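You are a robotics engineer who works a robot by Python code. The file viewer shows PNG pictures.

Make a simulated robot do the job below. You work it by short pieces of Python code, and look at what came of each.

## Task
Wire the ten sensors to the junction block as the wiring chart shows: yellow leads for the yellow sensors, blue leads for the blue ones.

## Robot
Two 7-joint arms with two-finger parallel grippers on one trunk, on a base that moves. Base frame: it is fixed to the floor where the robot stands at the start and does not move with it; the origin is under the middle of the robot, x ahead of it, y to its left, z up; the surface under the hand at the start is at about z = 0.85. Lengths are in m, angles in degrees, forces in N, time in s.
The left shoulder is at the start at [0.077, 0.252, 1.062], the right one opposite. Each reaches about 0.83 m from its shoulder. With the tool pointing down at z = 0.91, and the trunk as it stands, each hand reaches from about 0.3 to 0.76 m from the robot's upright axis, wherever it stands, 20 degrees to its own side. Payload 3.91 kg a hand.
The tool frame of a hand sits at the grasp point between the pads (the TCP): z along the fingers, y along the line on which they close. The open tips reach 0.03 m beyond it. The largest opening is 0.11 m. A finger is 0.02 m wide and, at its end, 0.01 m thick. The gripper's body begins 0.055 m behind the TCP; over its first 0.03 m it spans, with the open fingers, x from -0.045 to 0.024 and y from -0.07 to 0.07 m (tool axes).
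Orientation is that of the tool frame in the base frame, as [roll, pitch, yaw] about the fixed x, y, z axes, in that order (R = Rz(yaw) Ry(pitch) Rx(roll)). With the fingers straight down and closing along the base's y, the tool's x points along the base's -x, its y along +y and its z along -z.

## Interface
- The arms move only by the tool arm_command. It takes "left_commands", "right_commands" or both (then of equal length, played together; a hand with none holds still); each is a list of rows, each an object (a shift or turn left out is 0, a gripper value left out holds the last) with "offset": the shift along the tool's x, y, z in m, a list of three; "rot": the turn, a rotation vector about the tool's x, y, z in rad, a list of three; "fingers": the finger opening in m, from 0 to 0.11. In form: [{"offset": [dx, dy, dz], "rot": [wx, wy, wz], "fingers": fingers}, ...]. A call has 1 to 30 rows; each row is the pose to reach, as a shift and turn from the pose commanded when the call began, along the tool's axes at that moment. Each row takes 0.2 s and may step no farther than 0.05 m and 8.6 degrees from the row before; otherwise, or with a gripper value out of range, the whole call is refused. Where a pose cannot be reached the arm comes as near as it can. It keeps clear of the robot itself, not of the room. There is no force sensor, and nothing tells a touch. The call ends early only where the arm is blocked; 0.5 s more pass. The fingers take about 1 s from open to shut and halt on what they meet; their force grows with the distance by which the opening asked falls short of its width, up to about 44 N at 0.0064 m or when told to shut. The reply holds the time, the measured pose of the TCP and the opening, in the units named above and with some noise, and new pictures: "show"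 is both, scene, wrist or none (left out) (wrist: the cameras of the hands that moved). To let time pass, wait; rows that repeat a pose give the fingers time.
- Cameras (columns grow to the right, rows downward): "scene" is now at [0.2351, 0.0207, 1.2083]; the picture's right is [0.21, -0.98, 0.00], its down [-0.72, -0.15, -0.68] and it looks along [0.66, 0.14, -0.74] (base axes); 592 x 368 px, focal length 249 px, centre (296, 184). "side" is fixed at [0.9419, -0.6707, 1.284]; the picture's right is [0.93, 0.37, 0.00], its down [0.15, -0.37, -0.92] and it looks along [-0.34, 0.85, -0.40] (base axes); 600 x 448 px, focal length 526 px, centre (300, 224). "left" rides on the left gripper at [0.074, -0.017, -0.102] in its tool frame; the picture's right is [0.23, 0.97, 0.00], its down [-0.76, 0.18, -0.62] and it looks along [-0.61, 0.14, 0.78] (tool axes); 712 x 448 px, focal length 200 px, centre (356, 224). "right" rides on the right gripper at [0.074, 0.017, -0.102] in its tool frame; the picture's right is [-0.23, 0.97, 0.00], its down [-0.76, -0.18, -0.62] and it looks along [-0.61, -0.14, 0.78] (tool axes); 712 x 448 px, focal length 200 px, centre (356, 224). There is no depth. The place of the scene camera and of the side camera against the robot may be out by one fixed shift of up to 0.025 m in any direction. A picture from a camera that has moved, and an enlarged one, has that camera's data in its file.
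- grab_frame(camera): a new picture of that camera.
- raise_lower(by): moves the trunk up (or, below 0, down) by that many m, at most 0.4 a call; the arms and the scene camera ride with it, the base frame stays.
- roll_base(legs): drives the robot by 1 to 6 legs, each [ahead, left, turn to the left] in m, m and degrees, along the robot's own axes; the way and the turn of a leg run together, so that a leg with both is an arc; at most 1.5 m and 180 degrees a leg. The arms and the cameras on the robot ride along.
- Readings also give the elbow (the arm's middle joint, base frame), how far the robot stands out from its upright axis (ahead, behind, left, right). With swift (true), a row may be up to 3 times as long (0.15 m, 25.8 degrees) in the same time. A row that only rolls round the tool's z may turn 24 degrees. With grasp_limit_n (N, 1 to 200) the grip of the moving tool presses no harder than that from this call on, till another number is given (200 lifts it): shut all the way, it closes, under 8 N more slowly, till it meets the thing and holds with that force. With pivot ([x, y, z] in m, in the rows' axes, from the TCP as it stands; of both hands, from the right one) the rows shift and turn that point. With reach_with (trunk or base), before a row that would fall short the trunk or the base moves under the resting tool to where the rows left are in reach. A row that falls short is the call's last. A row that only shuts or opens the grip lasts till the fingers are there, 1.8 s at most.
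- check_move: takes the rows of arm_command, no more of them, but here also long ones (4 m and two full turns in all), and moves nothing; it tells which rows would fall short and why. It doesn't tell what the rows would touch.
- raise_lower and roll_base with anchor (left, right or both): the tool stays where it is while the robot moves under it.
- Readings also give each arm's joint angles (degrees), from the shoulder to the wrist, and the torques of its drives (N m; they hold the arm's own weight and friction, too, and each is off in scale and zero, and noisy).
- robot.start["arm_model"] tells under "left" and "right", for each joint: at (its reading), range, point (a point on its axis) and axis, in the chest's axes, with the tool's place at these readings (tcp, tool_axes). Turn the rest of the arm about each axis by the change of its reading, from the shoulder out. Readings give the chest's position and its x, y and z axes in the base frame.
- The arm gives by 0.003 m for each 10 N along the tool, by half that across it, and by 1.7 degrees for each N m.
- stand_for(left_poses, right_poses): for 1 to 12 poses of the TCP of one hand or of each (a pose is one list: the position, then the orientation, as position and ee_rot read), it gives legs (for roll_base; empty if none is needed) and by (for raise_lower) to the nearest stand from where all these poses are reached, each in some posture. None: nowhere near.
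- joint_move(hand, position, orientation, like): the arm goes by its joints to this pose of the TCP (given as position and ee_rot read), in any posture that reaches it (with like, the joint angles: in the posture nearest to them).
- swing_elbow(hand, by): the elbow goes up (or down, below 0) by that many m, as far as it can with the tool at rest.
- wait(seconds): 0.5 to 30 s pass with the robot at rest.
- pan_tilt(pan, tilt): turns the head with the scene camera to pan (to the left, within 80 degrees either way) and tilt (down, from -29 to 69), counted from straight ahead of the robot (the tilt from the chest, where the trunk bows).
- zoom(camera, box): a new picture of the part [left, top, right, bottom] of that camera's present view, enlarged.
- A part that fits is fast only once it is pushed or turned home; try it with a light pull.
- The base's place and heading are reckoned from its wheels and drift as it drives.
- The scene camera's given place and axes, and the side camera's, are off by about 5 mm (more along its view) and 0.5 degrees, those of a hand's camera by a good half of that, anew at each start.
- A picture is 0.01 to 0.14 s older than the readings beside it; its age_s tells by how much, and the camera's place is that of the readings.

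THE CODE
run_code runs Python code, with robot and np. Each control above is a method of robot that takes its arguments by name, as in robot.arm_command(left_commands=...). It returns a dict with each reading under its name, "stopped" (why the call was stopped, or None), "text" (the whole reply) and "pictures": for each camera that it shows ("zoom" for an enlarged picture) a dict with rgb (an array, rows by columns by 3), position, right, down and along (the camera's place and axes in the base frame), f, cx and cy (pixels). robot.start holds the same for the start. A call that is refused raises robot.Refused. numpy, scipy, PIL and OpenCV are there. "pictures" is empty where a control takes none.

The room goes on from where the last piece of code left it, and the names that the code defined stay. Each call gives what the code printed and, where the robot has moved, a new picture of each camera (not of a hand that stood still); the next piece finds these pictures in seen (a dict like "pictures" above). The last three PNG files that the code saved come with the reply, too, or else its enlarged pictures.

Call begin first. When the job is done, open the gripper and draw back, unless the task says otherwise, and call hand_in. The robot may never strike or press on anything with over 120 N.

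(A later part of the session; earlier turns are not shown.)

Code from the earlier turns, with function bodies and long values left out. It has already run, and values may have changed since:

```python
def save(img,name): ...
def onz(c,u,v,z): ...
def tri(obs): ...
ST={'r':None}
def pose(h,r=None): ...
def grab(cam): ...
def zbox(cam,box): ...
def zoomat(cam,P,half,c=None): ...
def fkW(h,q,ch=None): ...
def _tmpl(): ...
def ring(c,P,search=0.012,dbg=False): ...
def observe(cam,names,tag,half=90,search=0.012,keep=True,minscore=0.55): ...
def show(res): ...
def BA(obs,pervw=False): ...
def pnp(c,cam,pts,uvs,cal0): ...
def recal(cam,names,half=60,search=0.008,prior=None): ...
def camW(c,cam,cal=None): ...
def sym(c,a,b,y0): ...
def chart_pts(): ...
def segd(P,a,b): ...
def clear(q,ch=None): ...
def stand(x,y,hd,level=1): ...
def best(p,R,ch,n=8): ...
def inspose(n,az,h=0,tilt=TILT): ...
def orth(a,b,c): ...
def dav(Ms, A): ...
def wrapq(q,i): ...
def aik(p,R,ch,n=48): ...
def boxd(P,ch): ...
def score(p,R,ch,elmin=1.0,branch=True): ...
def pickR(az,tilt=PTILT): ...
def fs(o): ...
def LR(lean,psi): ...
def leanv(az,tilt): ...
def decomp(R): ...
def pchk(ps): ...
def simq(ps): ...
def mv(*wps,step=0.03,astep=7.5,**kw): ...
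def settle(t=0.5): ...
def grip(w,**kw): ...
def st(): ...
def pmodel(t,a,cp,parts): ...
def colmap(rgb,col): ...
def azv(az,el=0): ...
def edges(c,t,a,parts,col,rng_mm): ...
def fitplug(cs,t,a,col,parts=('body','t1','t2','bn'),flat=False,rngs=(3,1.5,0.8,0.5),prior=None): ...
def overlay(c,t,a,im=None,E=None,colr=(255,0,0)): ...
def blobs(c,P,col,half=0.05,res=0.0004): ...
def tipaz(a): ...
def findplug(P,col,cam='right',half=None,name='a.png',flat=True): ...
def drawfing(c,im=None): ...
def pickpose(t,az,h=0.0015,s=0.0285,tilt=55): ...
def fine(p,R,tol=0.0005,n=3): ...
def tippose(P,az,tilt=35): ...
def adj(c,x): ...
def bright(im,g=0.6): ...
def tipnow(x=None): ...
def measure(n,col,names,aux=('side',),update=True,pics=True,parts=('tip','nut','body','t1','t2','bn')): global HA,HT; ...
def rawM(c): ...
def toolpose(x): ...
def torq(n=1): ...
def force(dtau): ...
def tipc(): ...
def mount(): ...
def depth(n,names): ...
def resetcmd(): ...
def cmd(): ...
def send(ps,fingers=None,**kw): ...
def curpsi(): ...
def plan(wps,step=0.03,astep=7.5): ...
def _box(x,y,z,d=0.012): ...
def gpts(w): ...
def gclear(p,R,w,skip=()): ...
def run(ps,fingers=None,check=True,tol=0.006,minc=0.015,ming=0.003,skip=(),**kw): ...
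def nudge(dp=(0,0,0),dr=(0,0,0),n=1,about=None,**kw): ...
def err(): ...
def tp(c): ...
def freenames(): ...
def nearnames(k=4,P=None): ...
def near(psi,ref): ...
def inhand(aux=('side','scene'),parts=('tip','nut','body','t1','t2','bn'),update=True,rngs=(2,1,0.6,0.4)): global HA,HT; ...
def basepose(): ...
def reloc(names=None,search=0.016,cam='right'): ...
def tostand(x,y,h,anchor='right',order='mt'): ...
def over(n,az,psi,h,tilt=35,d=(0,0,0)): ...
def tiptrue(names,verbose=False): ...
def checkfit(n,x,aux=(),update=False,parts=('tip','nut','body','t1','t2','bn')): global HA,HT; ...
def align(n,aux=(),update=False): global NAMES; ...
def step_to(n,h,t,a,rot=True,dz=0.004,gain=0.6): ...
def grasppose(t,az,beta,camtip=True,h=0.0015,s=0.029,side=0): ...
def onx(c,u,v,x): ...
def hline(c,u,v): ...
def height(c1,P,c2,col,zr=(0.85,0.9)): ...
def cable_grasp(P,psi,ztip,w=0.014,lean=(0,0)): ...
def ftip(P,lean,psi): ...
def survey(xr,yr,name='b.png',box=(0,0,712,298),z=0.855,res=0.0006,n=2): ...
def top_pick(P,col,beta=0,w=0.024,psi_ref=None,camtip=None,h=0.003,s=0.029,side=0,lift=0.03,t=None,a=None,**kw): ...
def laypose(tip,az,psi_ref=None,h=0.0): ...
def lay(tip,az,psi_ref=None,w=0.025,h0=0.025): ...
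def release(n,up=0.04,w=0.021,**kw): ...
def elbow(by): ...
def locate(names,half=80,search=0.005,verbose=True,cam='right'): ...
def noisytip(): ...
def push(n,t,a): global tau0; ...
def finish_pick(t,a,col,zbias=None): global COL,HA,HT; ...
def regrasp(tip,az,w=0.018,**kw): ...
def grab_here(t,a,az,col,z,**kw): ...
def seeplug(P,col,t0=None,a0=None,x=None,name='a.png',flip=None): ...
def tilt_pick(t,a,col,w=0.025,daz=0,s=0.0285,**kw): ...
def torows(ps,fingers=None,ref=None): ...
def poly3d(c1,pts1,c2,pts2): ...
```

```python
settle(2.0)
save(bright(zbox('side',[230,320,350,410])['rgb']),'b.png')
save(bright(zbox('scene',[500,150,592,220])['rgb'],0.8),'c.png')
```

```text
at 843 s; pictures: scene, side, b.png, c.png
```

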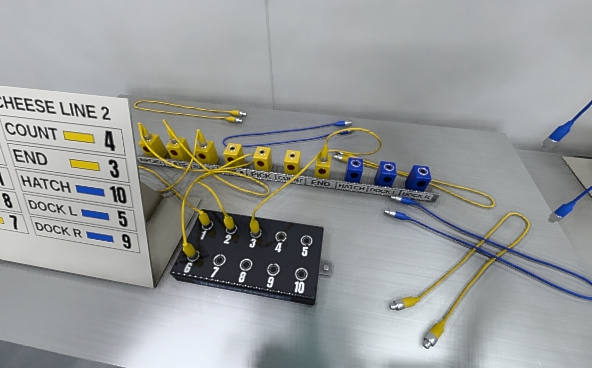

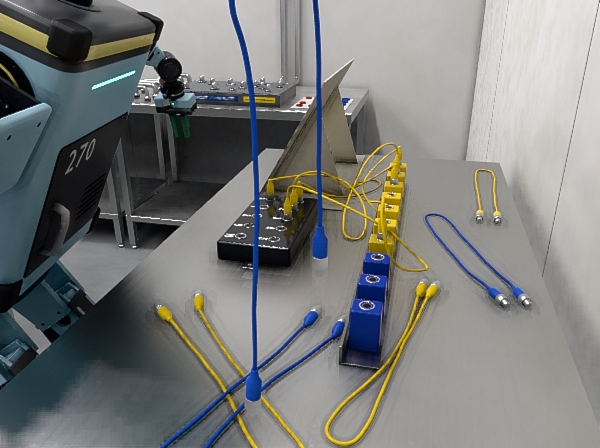

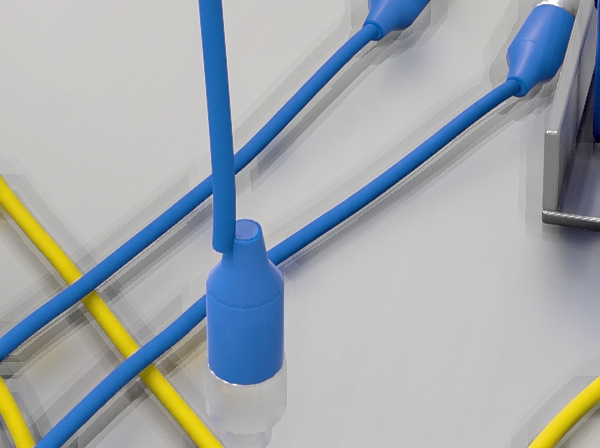

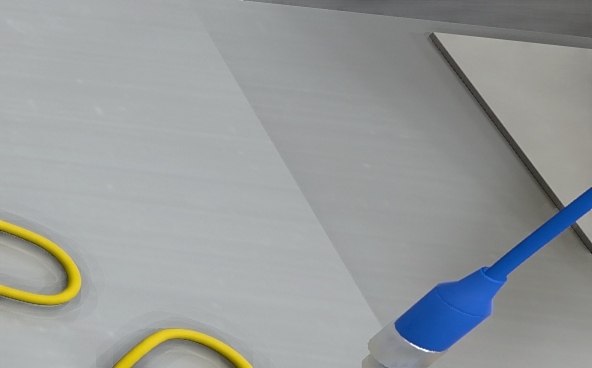

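```python
print(robot.stand_for.__doc__ if hasattr(robot.stand_for,'__doc__') else '')
L=leanv(-5,25)
path=[ftip([0.91,-0.09,1.31],leanv(0,35),-100),ftip([0.91,-0.09,1.26],leanv(0,35),-100),ftip([0.91,-0.17,1.16],leanv(0,30),-98),ftip([0.905,-0.30,1.11],leanv(-5,30),-98),ftip([0.90,-0.40,1.02],leanv(-10,28),-98),ftip([0.89,-0.45,0.92],leanv(-10,25),-98),ftip([0.888,-0.455,0.868],leanv(-10,25),-98)]
ps=plan(path,0.02); print(pchk(ps)); print(np.array([clear(q) for q in simq(ps)]).min(0))
```

```text
None
every row is in reach
[0.3644 0.1624 0.1395]
at 847 s; pictures: scene, side
```

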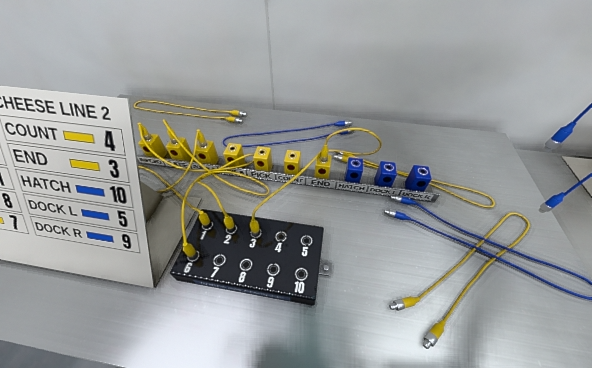

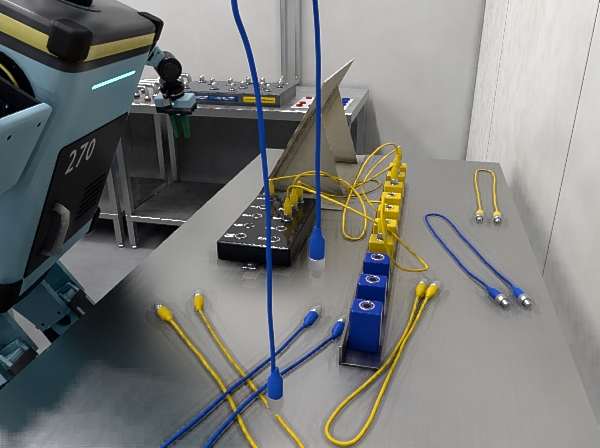

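```python
mv(ftip([0.90,-0.36,1.32],leanv(-10,35),-105),ftip([0.915,-0.07,1.31],leanv(0,35),-98),step=0.015); settle(2); st()
```

```text
Traceback (most recent call last):
  File "code122", line 2, in <module>
    mv(ftip([0.90,-0.36,1.32],leanv(-10,35),-105),ftip([0.915,-0.07,1.31],leanv(0,35),-98),step=0.015); settle(2); st()
    ~~^^^^^^^^^^^^^^^^^^^^^^^^^^^^^^^^^^^^^^^^^^^^^^^^^^^^^^^^^^^^^^^^^^^^^^^^^^^^^^^^^^^^^^^^^^^^^^^^
  File "code27", line 50, in mv
    def mv(*wps,step=0.03,astep=7.5,**kw): run(plan(wps,step,astep),**kw)
                                           ~~~^^^^^^^^^^^^^^^^^^^^^^^^^^^
  File "code37", line 43, in run
    if 'every row is in reach' not in t: raise RuntimeError('CHECK '+t)
                                         ^^^^^^^^^^^^^^^^^^^^^^^^^^^^^^
RuntimeError: CHECK right hand would fall short: row 16 (row 16: the arm is stretched; short by 0.016 m and 0.0 degrees; the last pose is in reach with the trunk moved by 0.05 m; with reach_with the robot looks for a place from which the rows are in reach)
at 850 s; pictures: scene, side
```

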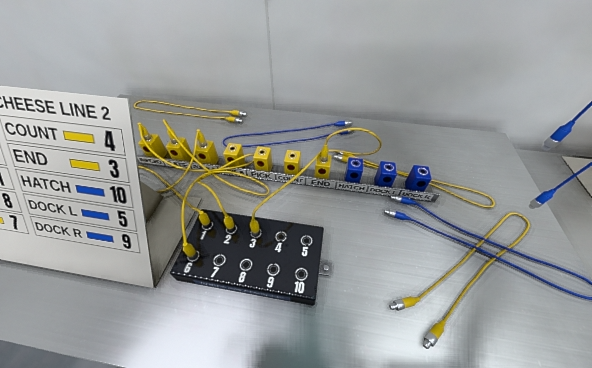

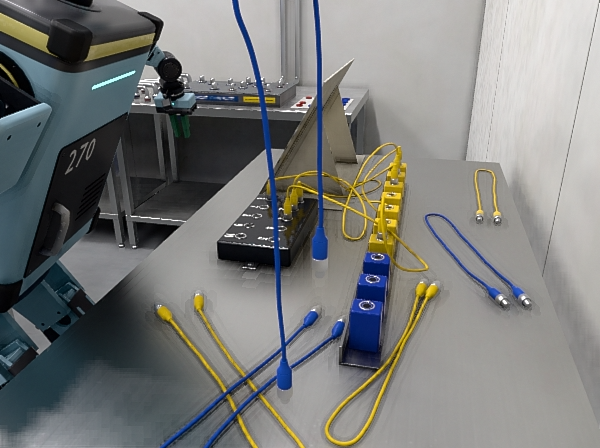

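```python
mv(ftip([0.88,-0.36,1.315],leanv(-10,45),-105),ftip([0.915,-0.07,1.305],leanv(5,48),-95),step=0.015); settle(2); st()
```

```text
p [ 0.8915 -0.0723  1.3247] az 5.0 tilt 48.0 psi -95.0 w 0.0025 q [147.4, 12.7, -90.8, 54.8, -102.8, 79.7, -33.0] elb [ 0.573 -0.304  1.324] clr [0.366 0.404 0.171]
at 862 s; pictures: scene, right, side
```

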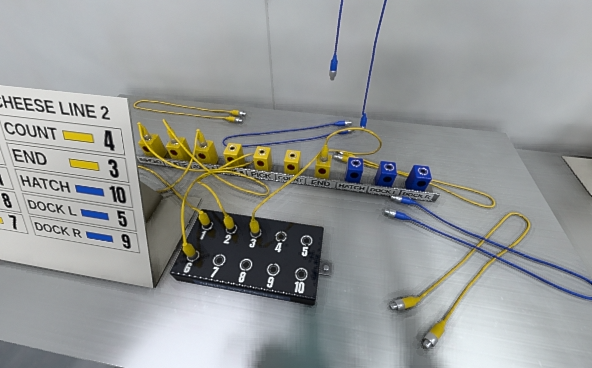

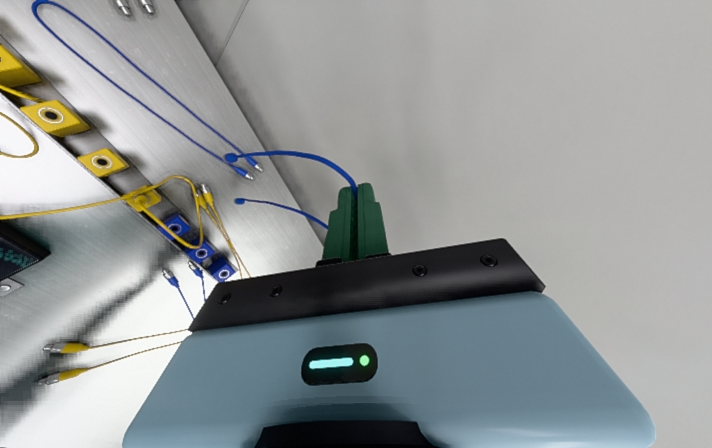

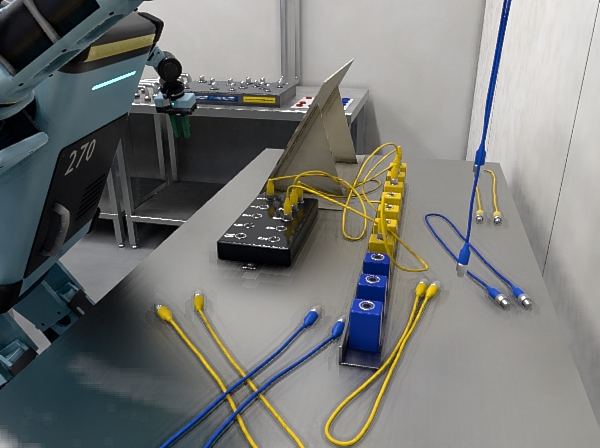

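```python
cs=camW(seen['side'],'side'); cc=camW(seen['scene'],'scene')
print(tri([(cs,461,276),(cc,362,128)])); print(tri([(cs,478,173),(cc,332,80)]))
```

```text
(array([ 0.8987, -0.1107,  0.9058]), [0.0047, 0.0047])
(array([ 0.9075, -0.0222,  1.0236]), [0.0038, 0.0038])
at 862 s; pictures: none, as the robot has not moved
```

```python
path=[ftip([0.925,-0.07,1.25],leanv(5,48),-95),ftip([0.925,-0.125,1.215],leanv(3,45),-95),ftip([0.925,-0.175,1.135],leanv(0,40),-95),ftip([0.92,-0.29,1.09],leanv(-5,35),-97),ftip([0.91,-0.385,1.0],leanv(-10,30),-100),ftip([0.90,-0.44,0.92],leanv(-10,27),-100)]
mv(*path,step=0.014); settle(1); st()
save(bright(zbox('side',[300,248,570,448])['rgb']),'b.png')
```

```text
p [ 0.886  -0.438   0.9465] az -10.0 tilt 27.0 psi -100.0 w 0.0025 q [123.6, 60.4, -106.7, 80.9, -103.8, 60.4, -44.3] elb [ 0.52  -0.546  1.162] clr [0.535 0.209 0.144]
at 877 s; pictures: scene, right, side, b.png
```

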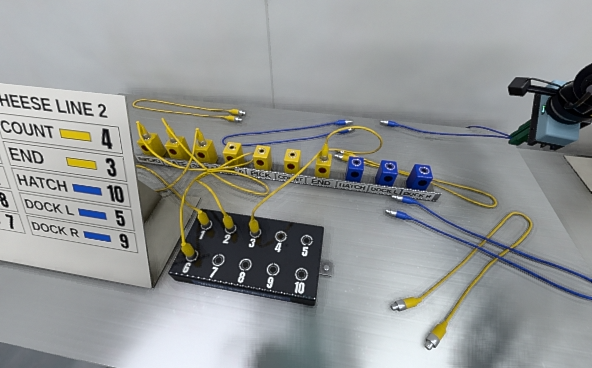

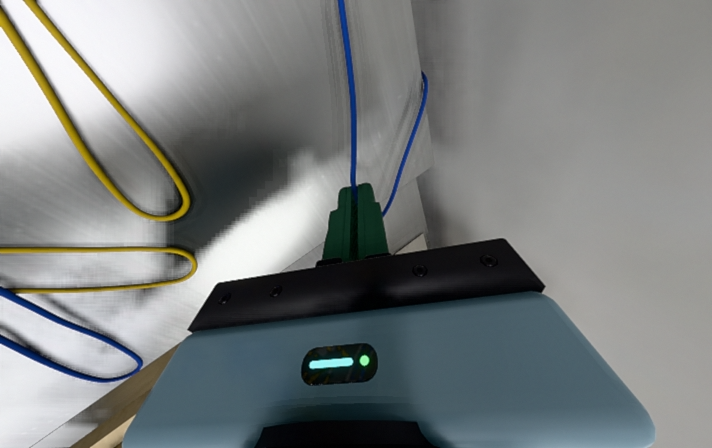

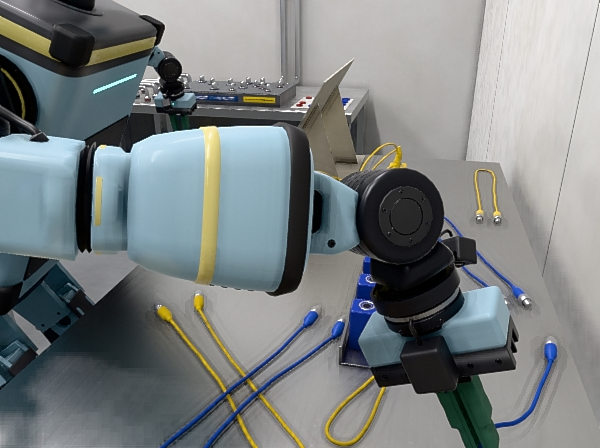

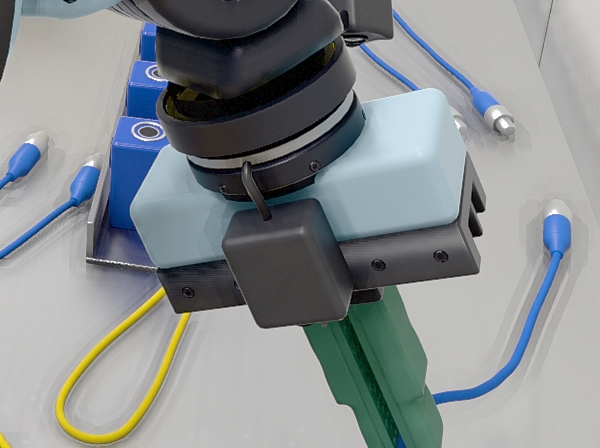

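```python
save(bright(zbox('scene',[370,90,540,190])['rgb']),'a.png')
z=zbox('right',[300,0,500,240]); save(bright(z['rgb']),'b.png')
print(onz(grab('side'),551,345,0.857))
```

```text
[ 1.0089 -0.1871  0.857 ]
at 877 s; pictures: a.png, b.png
```

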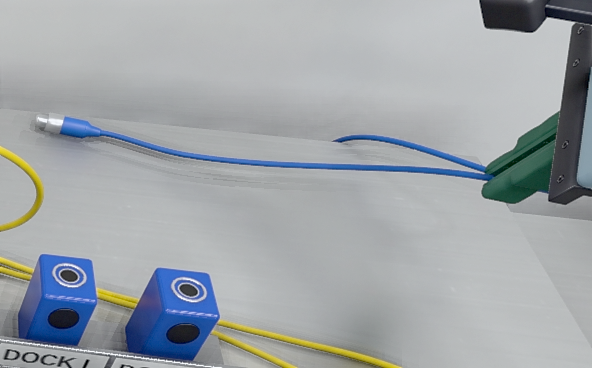

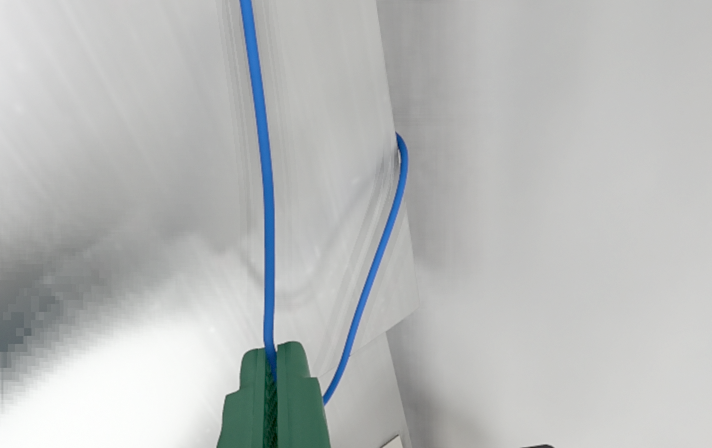

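```python
mv(ftip([0.92,-0.39,1.03],leanv(-10,33),-115),ftip([0.87,-0.39,1.09],leanv(-10,30),-135),step=0.012); settle(1); st()
save(bright(zbox('scene',[340,40,592,200])['rgb']),'a.png')
```

```text
p [ 0.8549 -0.3868  1.1153] az -10.0 tilt 30.0 psi -135.0 w 0.0025 q [136.6, 59.5, -97.0, 89.8, -102.2, 81.6, -5.3] elb [ 0.514 -0.544  1.214] clr [0.537 0.294 0.184]
at 882 s; pictures: scene, right, side, a.png
```

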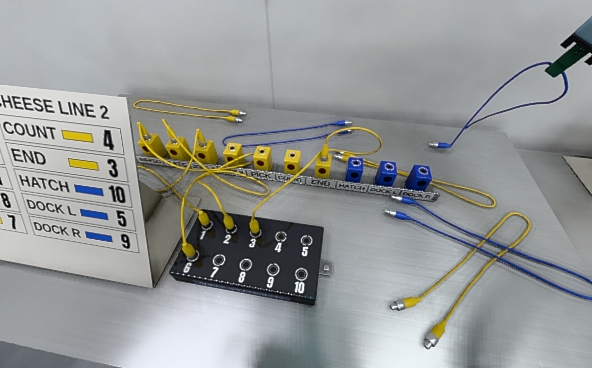

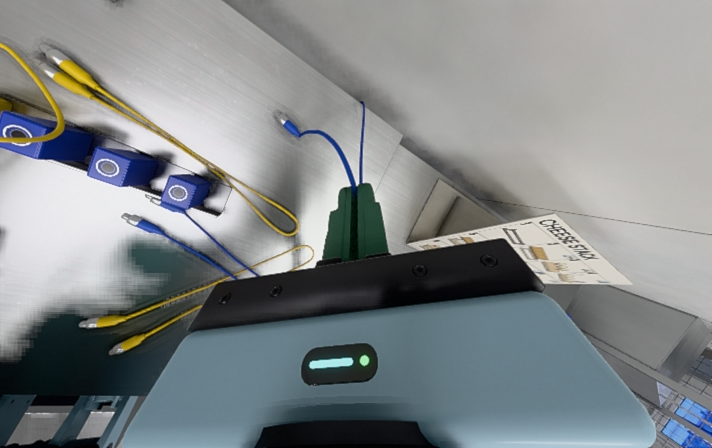

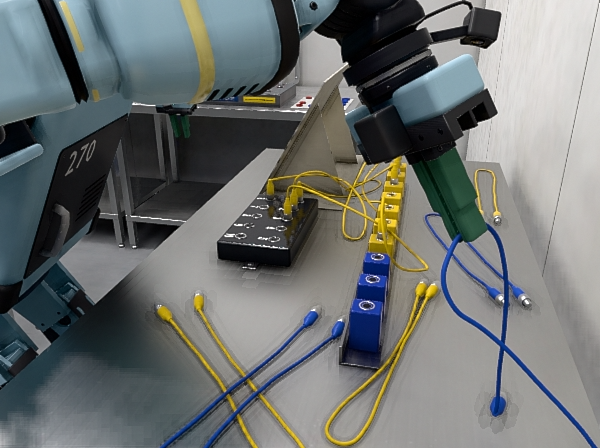

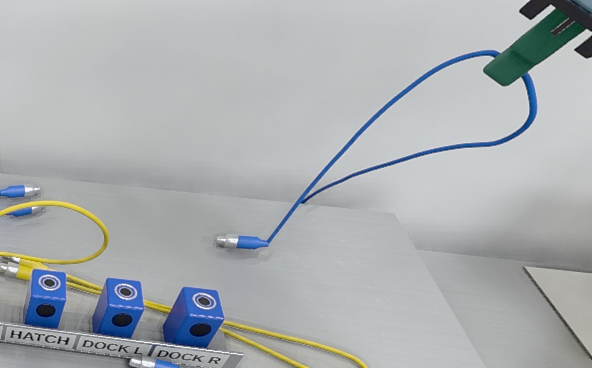

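```python
mv(ftip([0.79,-0.385,1.10],leanv(-10,22),-155),step=0.008); settle(1); st()
save(bright(zbox('scene',[340,40,592,200])['rgb']),'a.png')
```

```text
p [ 0.7786 -0.3843  1.1276] az -10.0 tilt 22.0 psi -155.0 w 0.0025 q [140.1, 65.5, -95.0, 101.4, -94.8, 92.2, 18.9] elb [ 0.487 -0.566  1.218] clr [0.538 0.296 0.235]
at 885 s; pictures: scene, right, side, a.png
```

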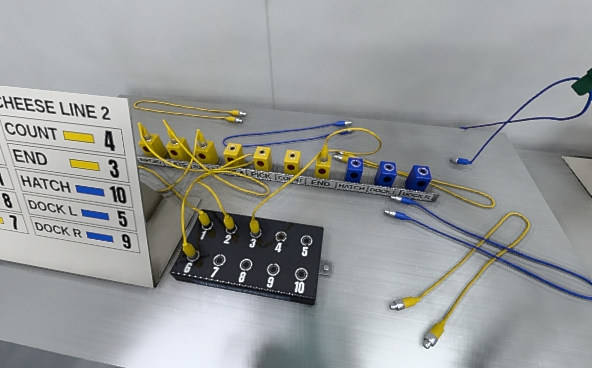

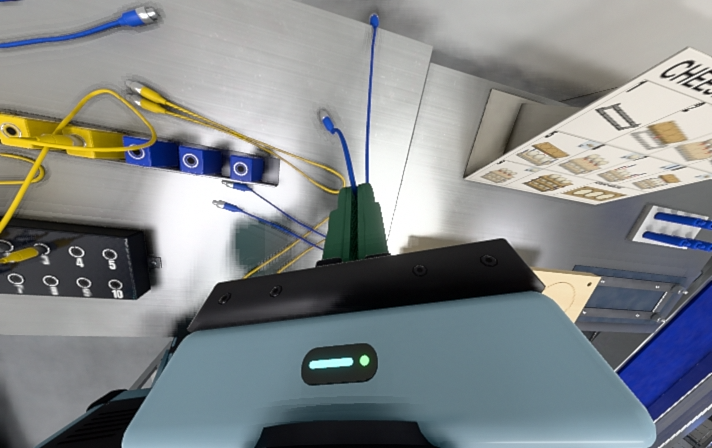

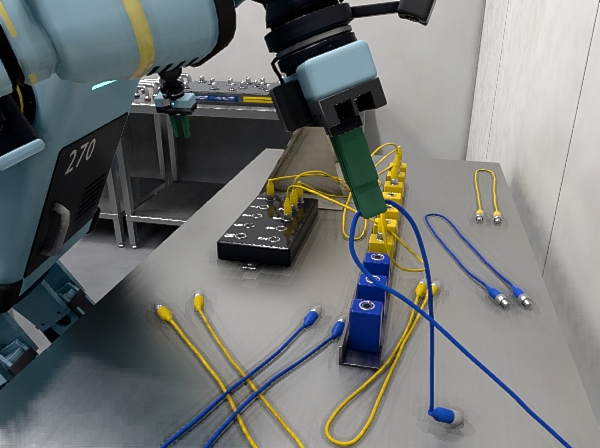

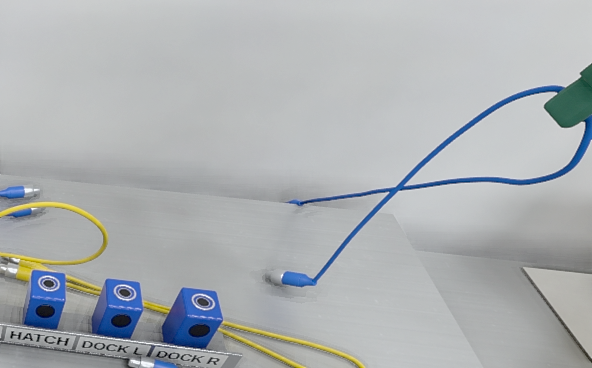

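```python
mv(ftip([0.71,-0.385,1.08],leanv(-10,15),-165),step=0.007); settle(1); st()
save(bright(zbox('scene',[340,40,592,200])['rgb']),'a.png')
```

```text
Traceback (most recent call last):
  File "code129", line 2, in <module>
    mv(ftip([0.71,-0.385,1.08],leanv(-10,15),-165),step=0.007); settle(1); st()
    ~~^^^^^^^^^^^^^^^^^^^^^^^^^^^^^^^^^^^^^^^^^^^^^^^^^^^^^^^^
  File "code27", line 50, in mv
    def mv(*wps,step=0.03,astep=7.5,**kw): run(plan(wps,step,astep),**kw)
                                           ~~~^^^^^^^^^^^^^^^^^^^^^^^^^^^
  File "code37", line 53, in run
    if np.linalg.norm(e)>tol: raise RuntimeError('off by %s'%e)
                              ^^^^^^^^^^^^^^^^^^^^^^^^^^^^^^^^^
RuntimeError: off by [ 0.0129 -0.0026 -0.0125]
at 892 s; pictures: scene, right, left, side
```

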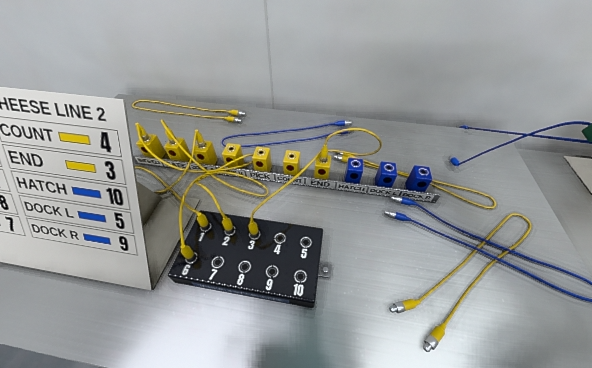

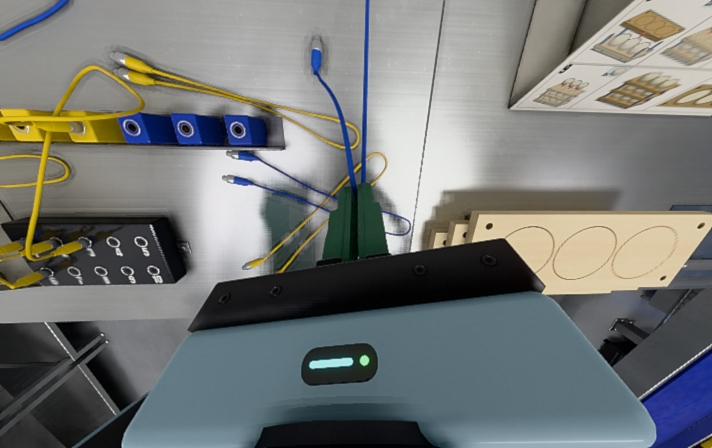

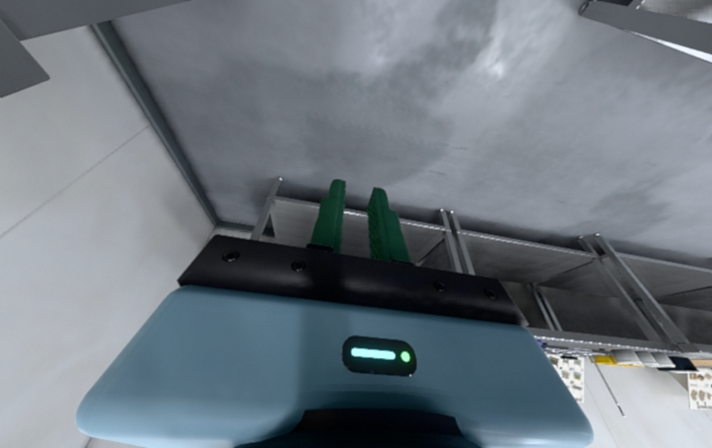

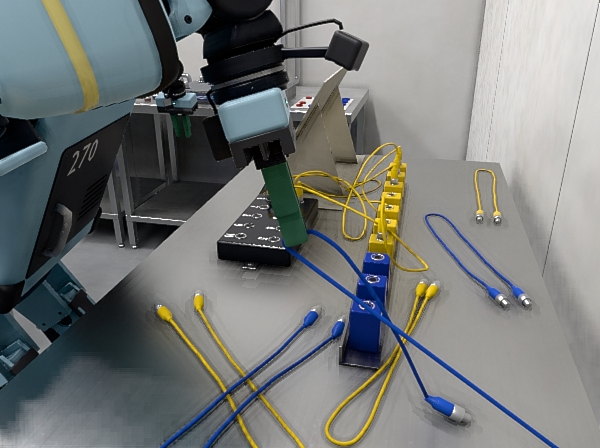

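```python
print(ST['r']['text'][:1500])
tq1=np.array(ST['r']['right_joint_torques']) if 'right_joint_torques' in ST['r'] else None
print([k for k in ST['r'].keys()])
pm=pose('right')[0]; print(pm,cmd()[0])
nudge([0.05,0,-0.025],n=3); settle(); st()
save(bright(zbox('scene',[420,100,520,160])['rgb']),'a.png')
```

```text
t: 891.9
left_position: [0.016, 0.658, 0.9027]
left_ee_rot: [179.6, 15.0, -82.2]
left_grip_width: 0.02
left_joint angles: [85.2, 139.1, -102.1, 107.6, 90.9, -43.0, 50.7]
left_joint torques: [-6.36, 8.14, 5.62, -2.58, -0.17, 0.21, 0.04]
left_elbow: [-0.0956, 0.3838, 1.2618]
right_position: [0.7605, -0.2823, 1.0965]
right_ee_rot: [173.1, -15.4, 23.8]
right_grip_width: 0.0025
right_joint angles: [138.7, 73.6, -93.2, 114.7, -90.8, 95.8, 34.8]
right_joint torques: [19.06, -5.13, 9.74, 2.97, 5.0, 4.29, 0.16]
right_elbow: [0.5304, -0.5265, 1.1979]
right joints allow a turn about the tool's z of: [130.0, -200.0]
trunk travel left (down, up): [-0.413, 0.102]
robot x, y, heading: [0.1893, -0.0398, 17.8]
stands out: [0.535, 0.282, 0.75, 0.633]
chest position: [0.2373, -0.0292, 1.1589]
chest axes: [[0.8575, 0.2751, -0.4348], [-0.3047, 0.9525, 0.0018], [0.4146, 0.1309, 0.9005]]
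head pan, tilt: [0.1, 50.0]
['stopped', 'text', 't', 'left_position', 'left_ee_rot', 'left_grip_width', 'left_joint angles', 'left_joint torques', 'left_elbow', 'right_position', 'right_ee_rot', 'right_grip_width', 'right_joint angles', 'right_joint torques', 'right_elbow', "right joints allow a turn about the tool's z of", 'trunk travel left (down, up)', 'robot x, y, heading', 'stands out', 'chest position', 'chest axes', 'head pan, tilt', 'pictures']
[ 0.7152 -0.3862  1.0965] [ 0.7024 -0.3837  1.109 ]
p [ 0.7522 -0.3833  1.0823] az -10.0 tilt 15.0 psi -165.0 w 0.0025 q [133.6, 68.1, -94.0, 105.0, -92.4, 92.9, 30.8] elb [ 0.48  -0.574  1.203] clr [0.536 0.282 0.239]
at 894 s; pictures: scene, right, left, side, a.png
```

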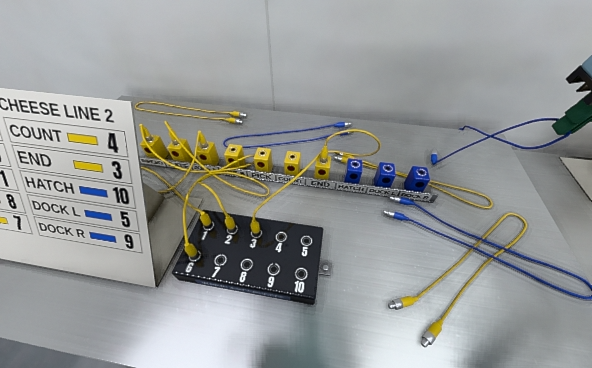

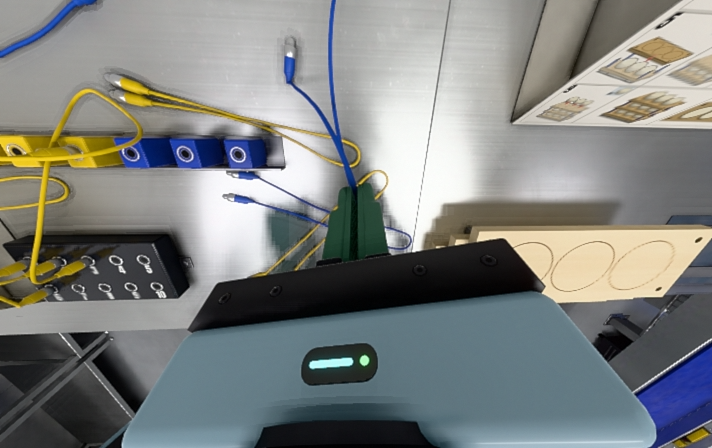

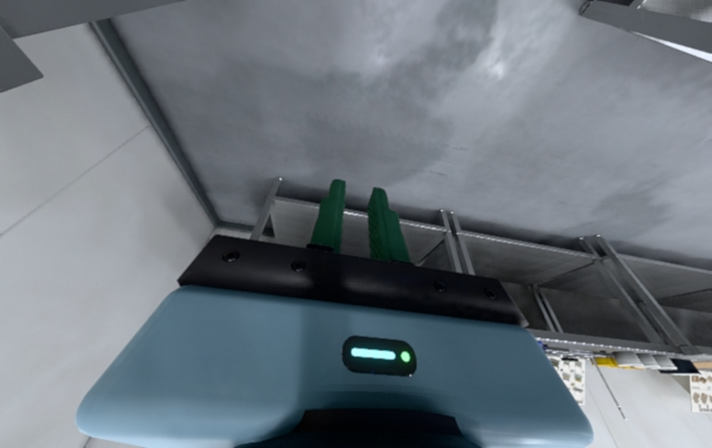

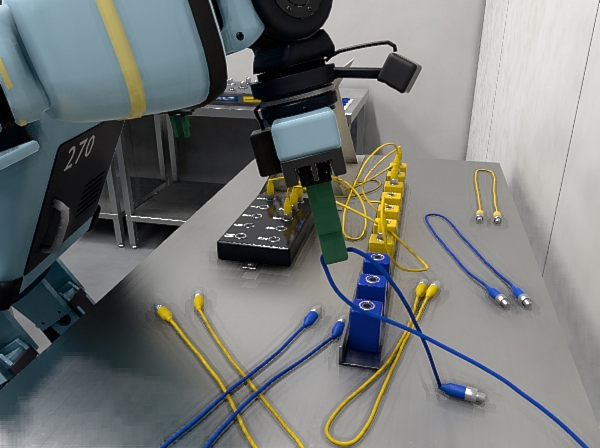

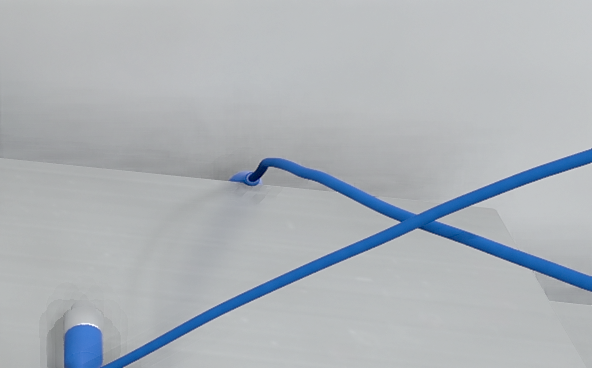

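```python
cc=grab('scene'); z=zbox('scene',[420,100,520,160]); print(onz(z,252,180,0.851))
for xx,tl in [(1.0,60),(1.02,65),(1.03,70)]:
    path=[ftip([0.90,-0.38,1.10],leanv(-10,40),-130),ftip([xx,-0.37,1.14],leanv(-5,tl),-100),ftip([xx,-0.37,1.30],leanv(-5,tl+5),-100)]
    ps=plan(path,0.02); print(xx,pchk(ps)); print(np.array([clear(q) for q in simq(ps)]).min(0), min(gclear(p,R,0.003) for p,R in ps))
```

```text
[ 1.0328 -0.4049  0.851 ]
1.0 every row is in reach
[0.5332 0.2843 0.106 ] (0.0711, 'wall')
1.02 every row is in reach
[0.535  0.2843 0.095 ] (0.052, 'wall')
1.03 every row is in reach
[0.5349 0.2813 0.0936] (0.043, 'wall')
at 894 s; pictures: scene, side, 2232_zoom.png
```

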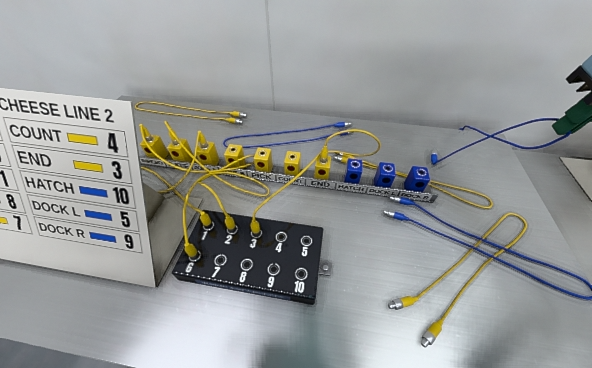

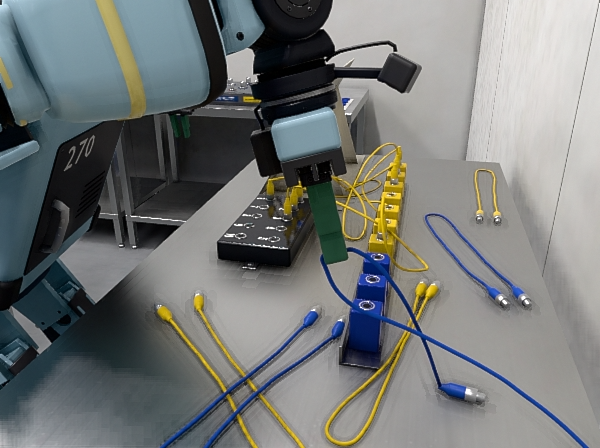

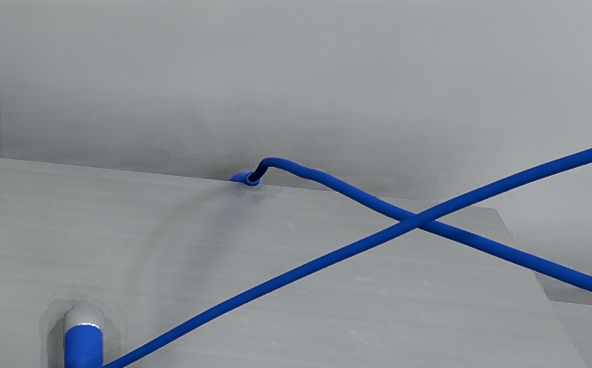

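```python
mv(ftip([0.87,-0.39,1.14],leanv(-10,35),-140),ftip([0.95,-0.39,1.16],leanv(-10,50),-115),ftip([1.015,-0.375,1.17],leanv(-5,65),-100),step=0.012); settle(1); st()
save(bright(zbox('scene',[400,0,592,160])['rgb']),'a.png')
save(bright(zoomat('right',np.array([1.04,-0.405,0.85]),60)['rgb']),'b.png')
```

```text
p [ 0.9869 -0.3751  1.181 ] az -5.0 tilt 65.0 psi -100.0 w 0.002 q [128.8, 51.3, -93.6, 75.7, -130.7, 51.3, -31.9] elb [ 0.548 -0.506  1.211] clr [0.541 0.289 0.101]
at 901 s; pictures: scene, right, side, a.png, b.png
```

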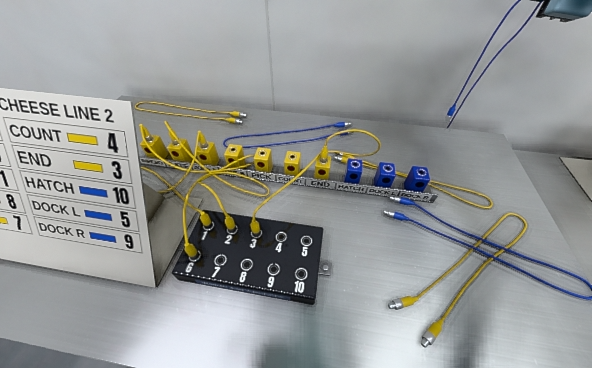

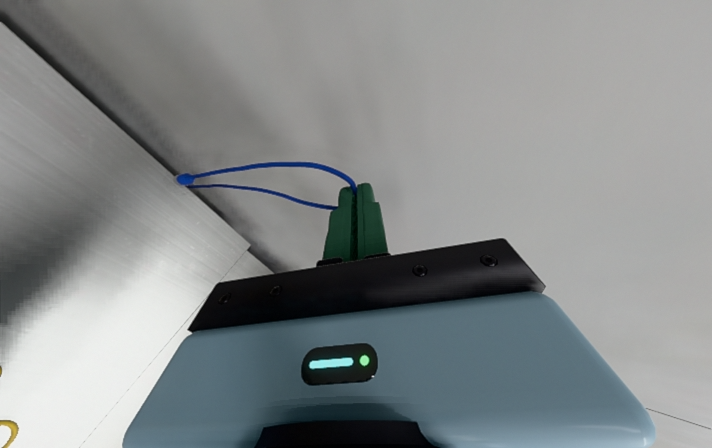

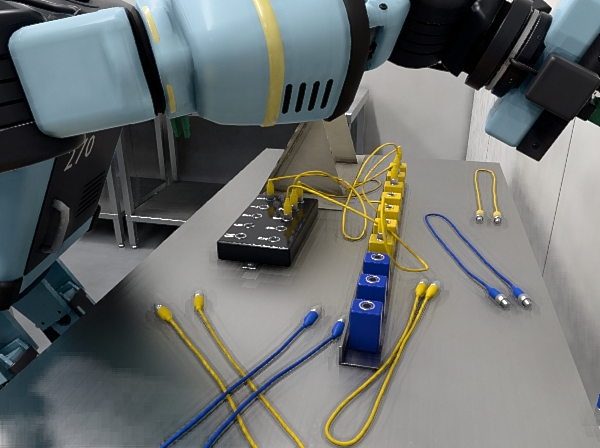

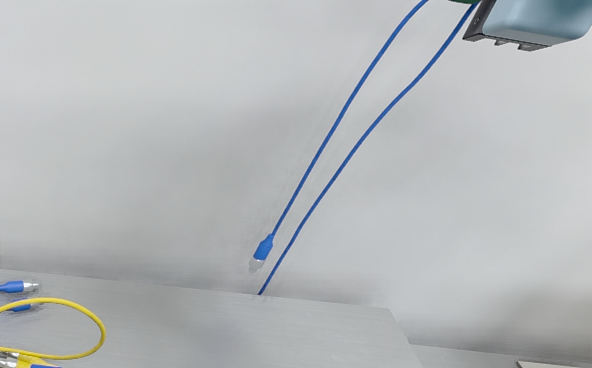

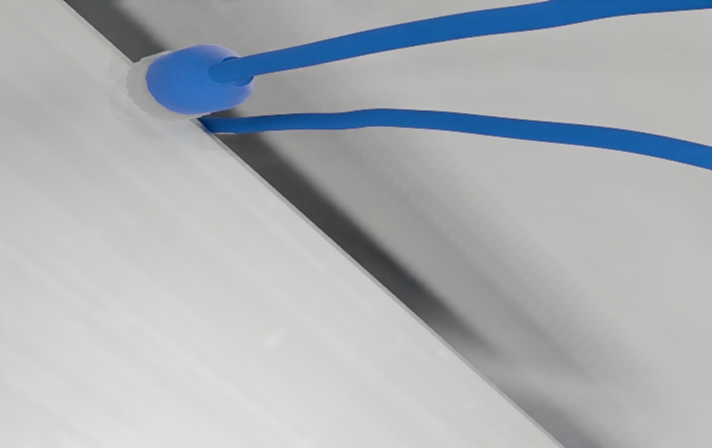

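```python
def guarded(*wps,step=0.008,lim=0.003,chunk=2):
    ps=plan(wps,step); t=pchk(ps)
    if 'every row is in reach' not in t: raise RuntimeError('CHECK '+t)
    cl=np.array([clear(q) for q in simq(ps)]).min(0); g=min(gclear(p,R,ST['r']['right_grip_width']) for p,R in ps)
    if cl[0]<0.015 or cl[2]<0.015 or cl[1]<0.02 or g[0]<0.003: raise RuntimeError('CLEAR %s %s'%(cl,g))
    es=[]
    for i in range(0,len(ps),chunk):
        sub=ps[i:i+chunk]; send(sub); e=pose('right')[0]-sub[-1][0]; es.append(round(np.linalg.norm(e)*1000,1))
        if np.linalg.norm(e)>lim:
            settle(); e=pose('right')[0]-sub[-1][0]
            if np.linalg.norm(e)>lim:
                print(es); back=ps[max(0,i-2)]; send([back]); raise RuntimeError('lag %s'%e)
    print('lag mm',es)
guarded(ftip([1.035,-0.375,1.18],leanv(-5,70),-100),ftip([1.035,-0.375,1.29],leanv(-5,75),-100)); settle(1); st()
save(bright(zbox('scene',[400,0,592,160])['rgb']),'a.png')
```

```text
lag mm [np.float64(2.0), np.float64(0.8), np.float64(3.3), np.float64(1.7), np.float64(2.0), np.float64(2.4), np.float64(2.7), np.float64(2.4), np.float64(1.2)]
p [ 1.0056 -0.3729  1.2968] az -5.0 tilt 75.0 psi -100.0 w 0.002 q [137.7, 45.3, -95.0, 65.2, -129.8, 47.2, -35.8] elb [ 0.555 -0.478  1.254] clr [0.541 0.332 0.098]
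at 913 s; pictures: scene, right, side, a.png
```

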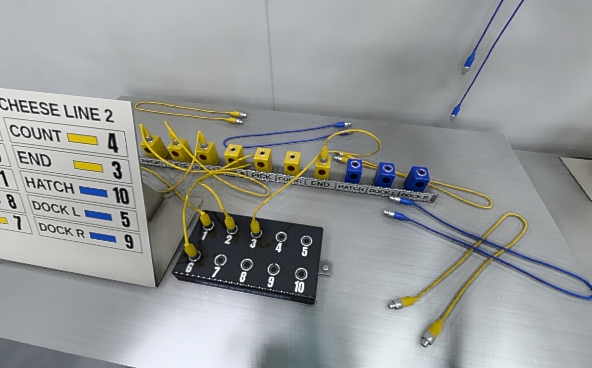

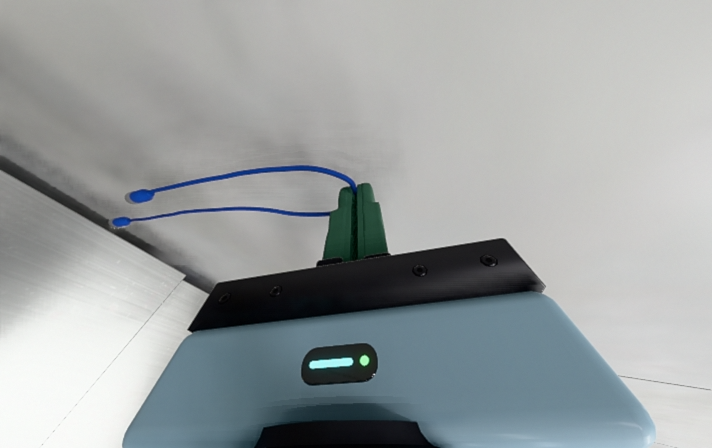

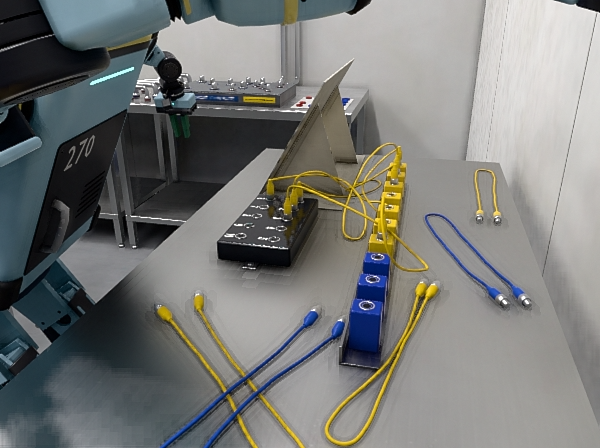

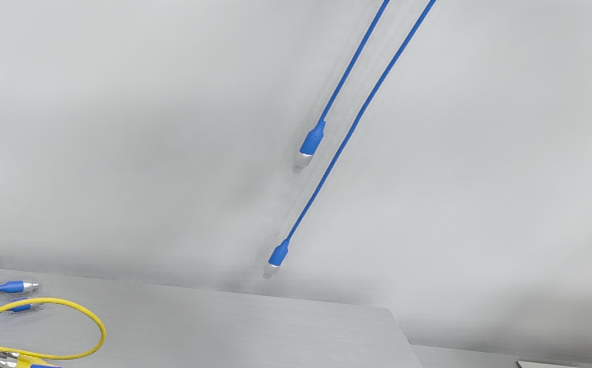

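```python
mv(ftip([0.955,-0.35,1.29],leanv(-5,58),-100),step=0.004); settle(5)
mv(ftip([0.955,-0.35,1.247],leanv(-5,56),-100),step=0.004); settle(2); st()
save(bright(zbox('scene',[380,0,592,180])['rgb']),'a.png')
```

```text
p [ 0.9291 -0.3493  1.2644] az -5.0 tilt 56.0 psi -100.0 w 0.002 q [141.3, 49.6, -93.2, 78.9, -115.6, 69.2, -38.4] elb [ 0.535 -0.496  1.256] clr [0.536 0.34  0.145]
at 932 s; pictures: scene, right, side, a.png
```

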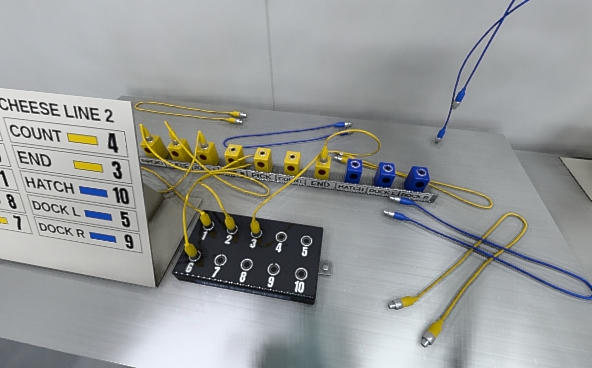

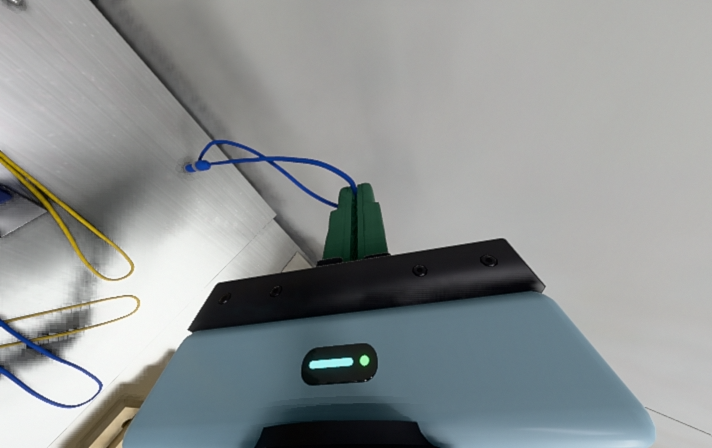

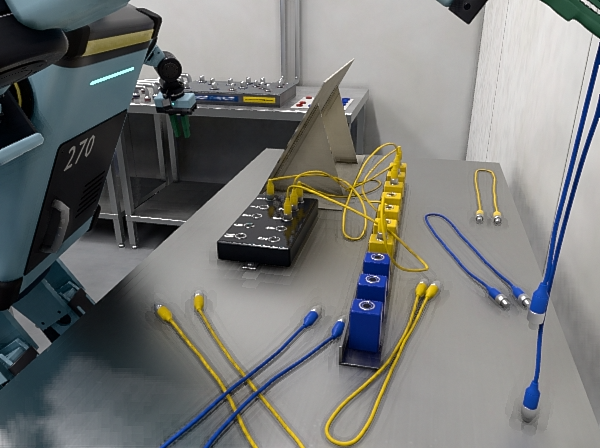

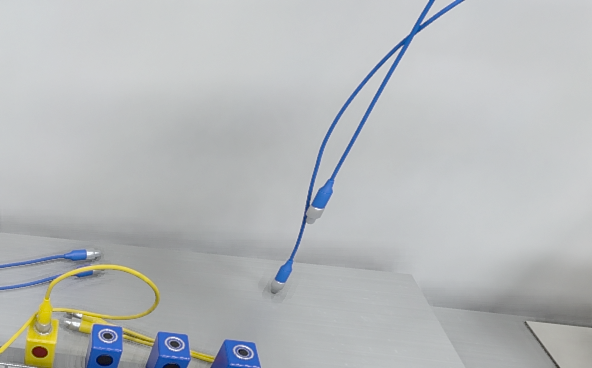

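```python
mv(ftip([0.87,-0.36,1.225],leanv(-8,42),-120),ftip([0.875,-0.365,1.135],leanv(-8,35),-135),step=0.008); settle(1); st()
save(bright(zbox('scene',[380,20,592,200])['rgb']),'a.png')
```

```text
p [ 0.8559 -0.361   1.1587] az -8.0 tilt 35.0 psi -135.0 w 0.0025 q [138.6, 57.3, -95.0, 91.1, -104.2, 82.2, -2.2] elb [ 0.517 -0.537  1.23 ] clr [0.534 0.314 0.191]
at 941 s; pictures: scene, right, side, a.png
```

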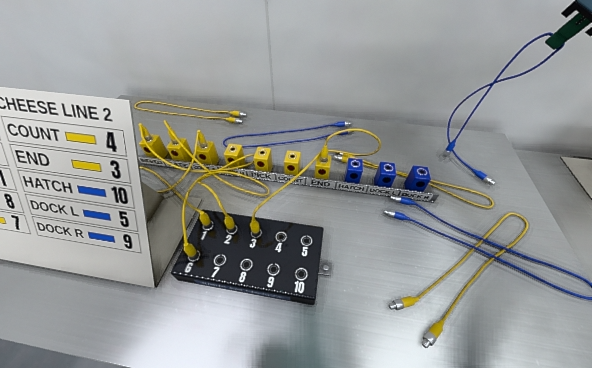

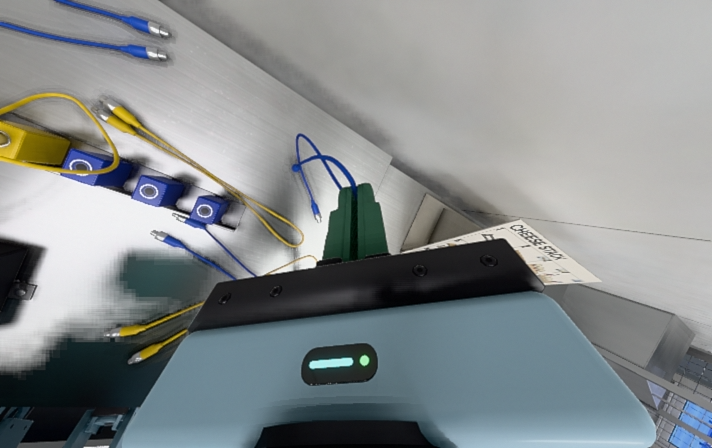

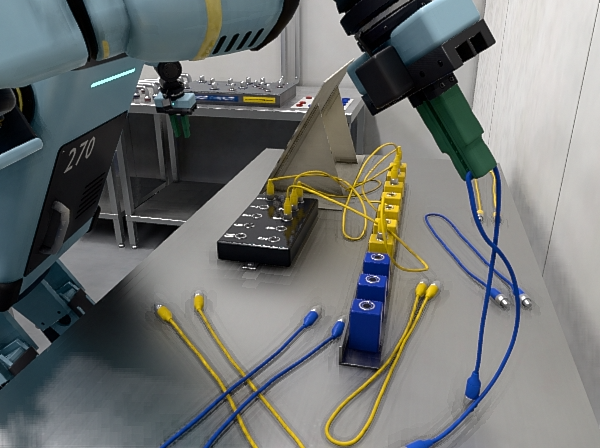

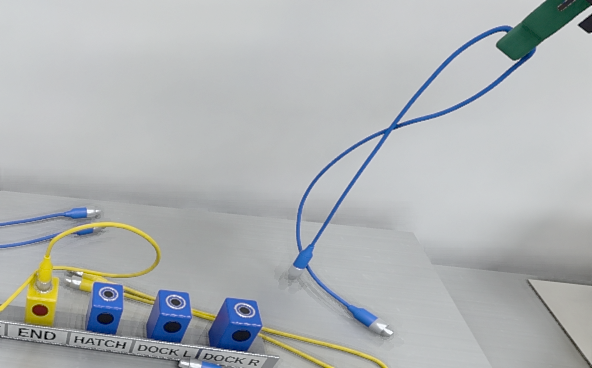

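```python
mv(ftip([0.83,-0.375,1.125],leanv(-8,28),-145),ftip([0.75,-0.385,1.085],leanv(-10,18),-160),ftip([0.67,-0.39,1.01],leanv(-10,10),-168),step=0.008); settle(1); st()
save(bright(zbox('scene',[380,100,592,240])['rgb']),'a.png')
```

```text
p [ 0.6633 -0.3889  1.0384] az -10.0 tilt 10.0 psi -168.0 w 0.0029 q [134.1, 79.5, -96.3, 122.5, -89.4, 93.6, 40.2] elb [ 0.426 -0.61   1.177] clr [0.533 0.256 0.315]
at 950 s; pictures: scene, right, side, a.png
```

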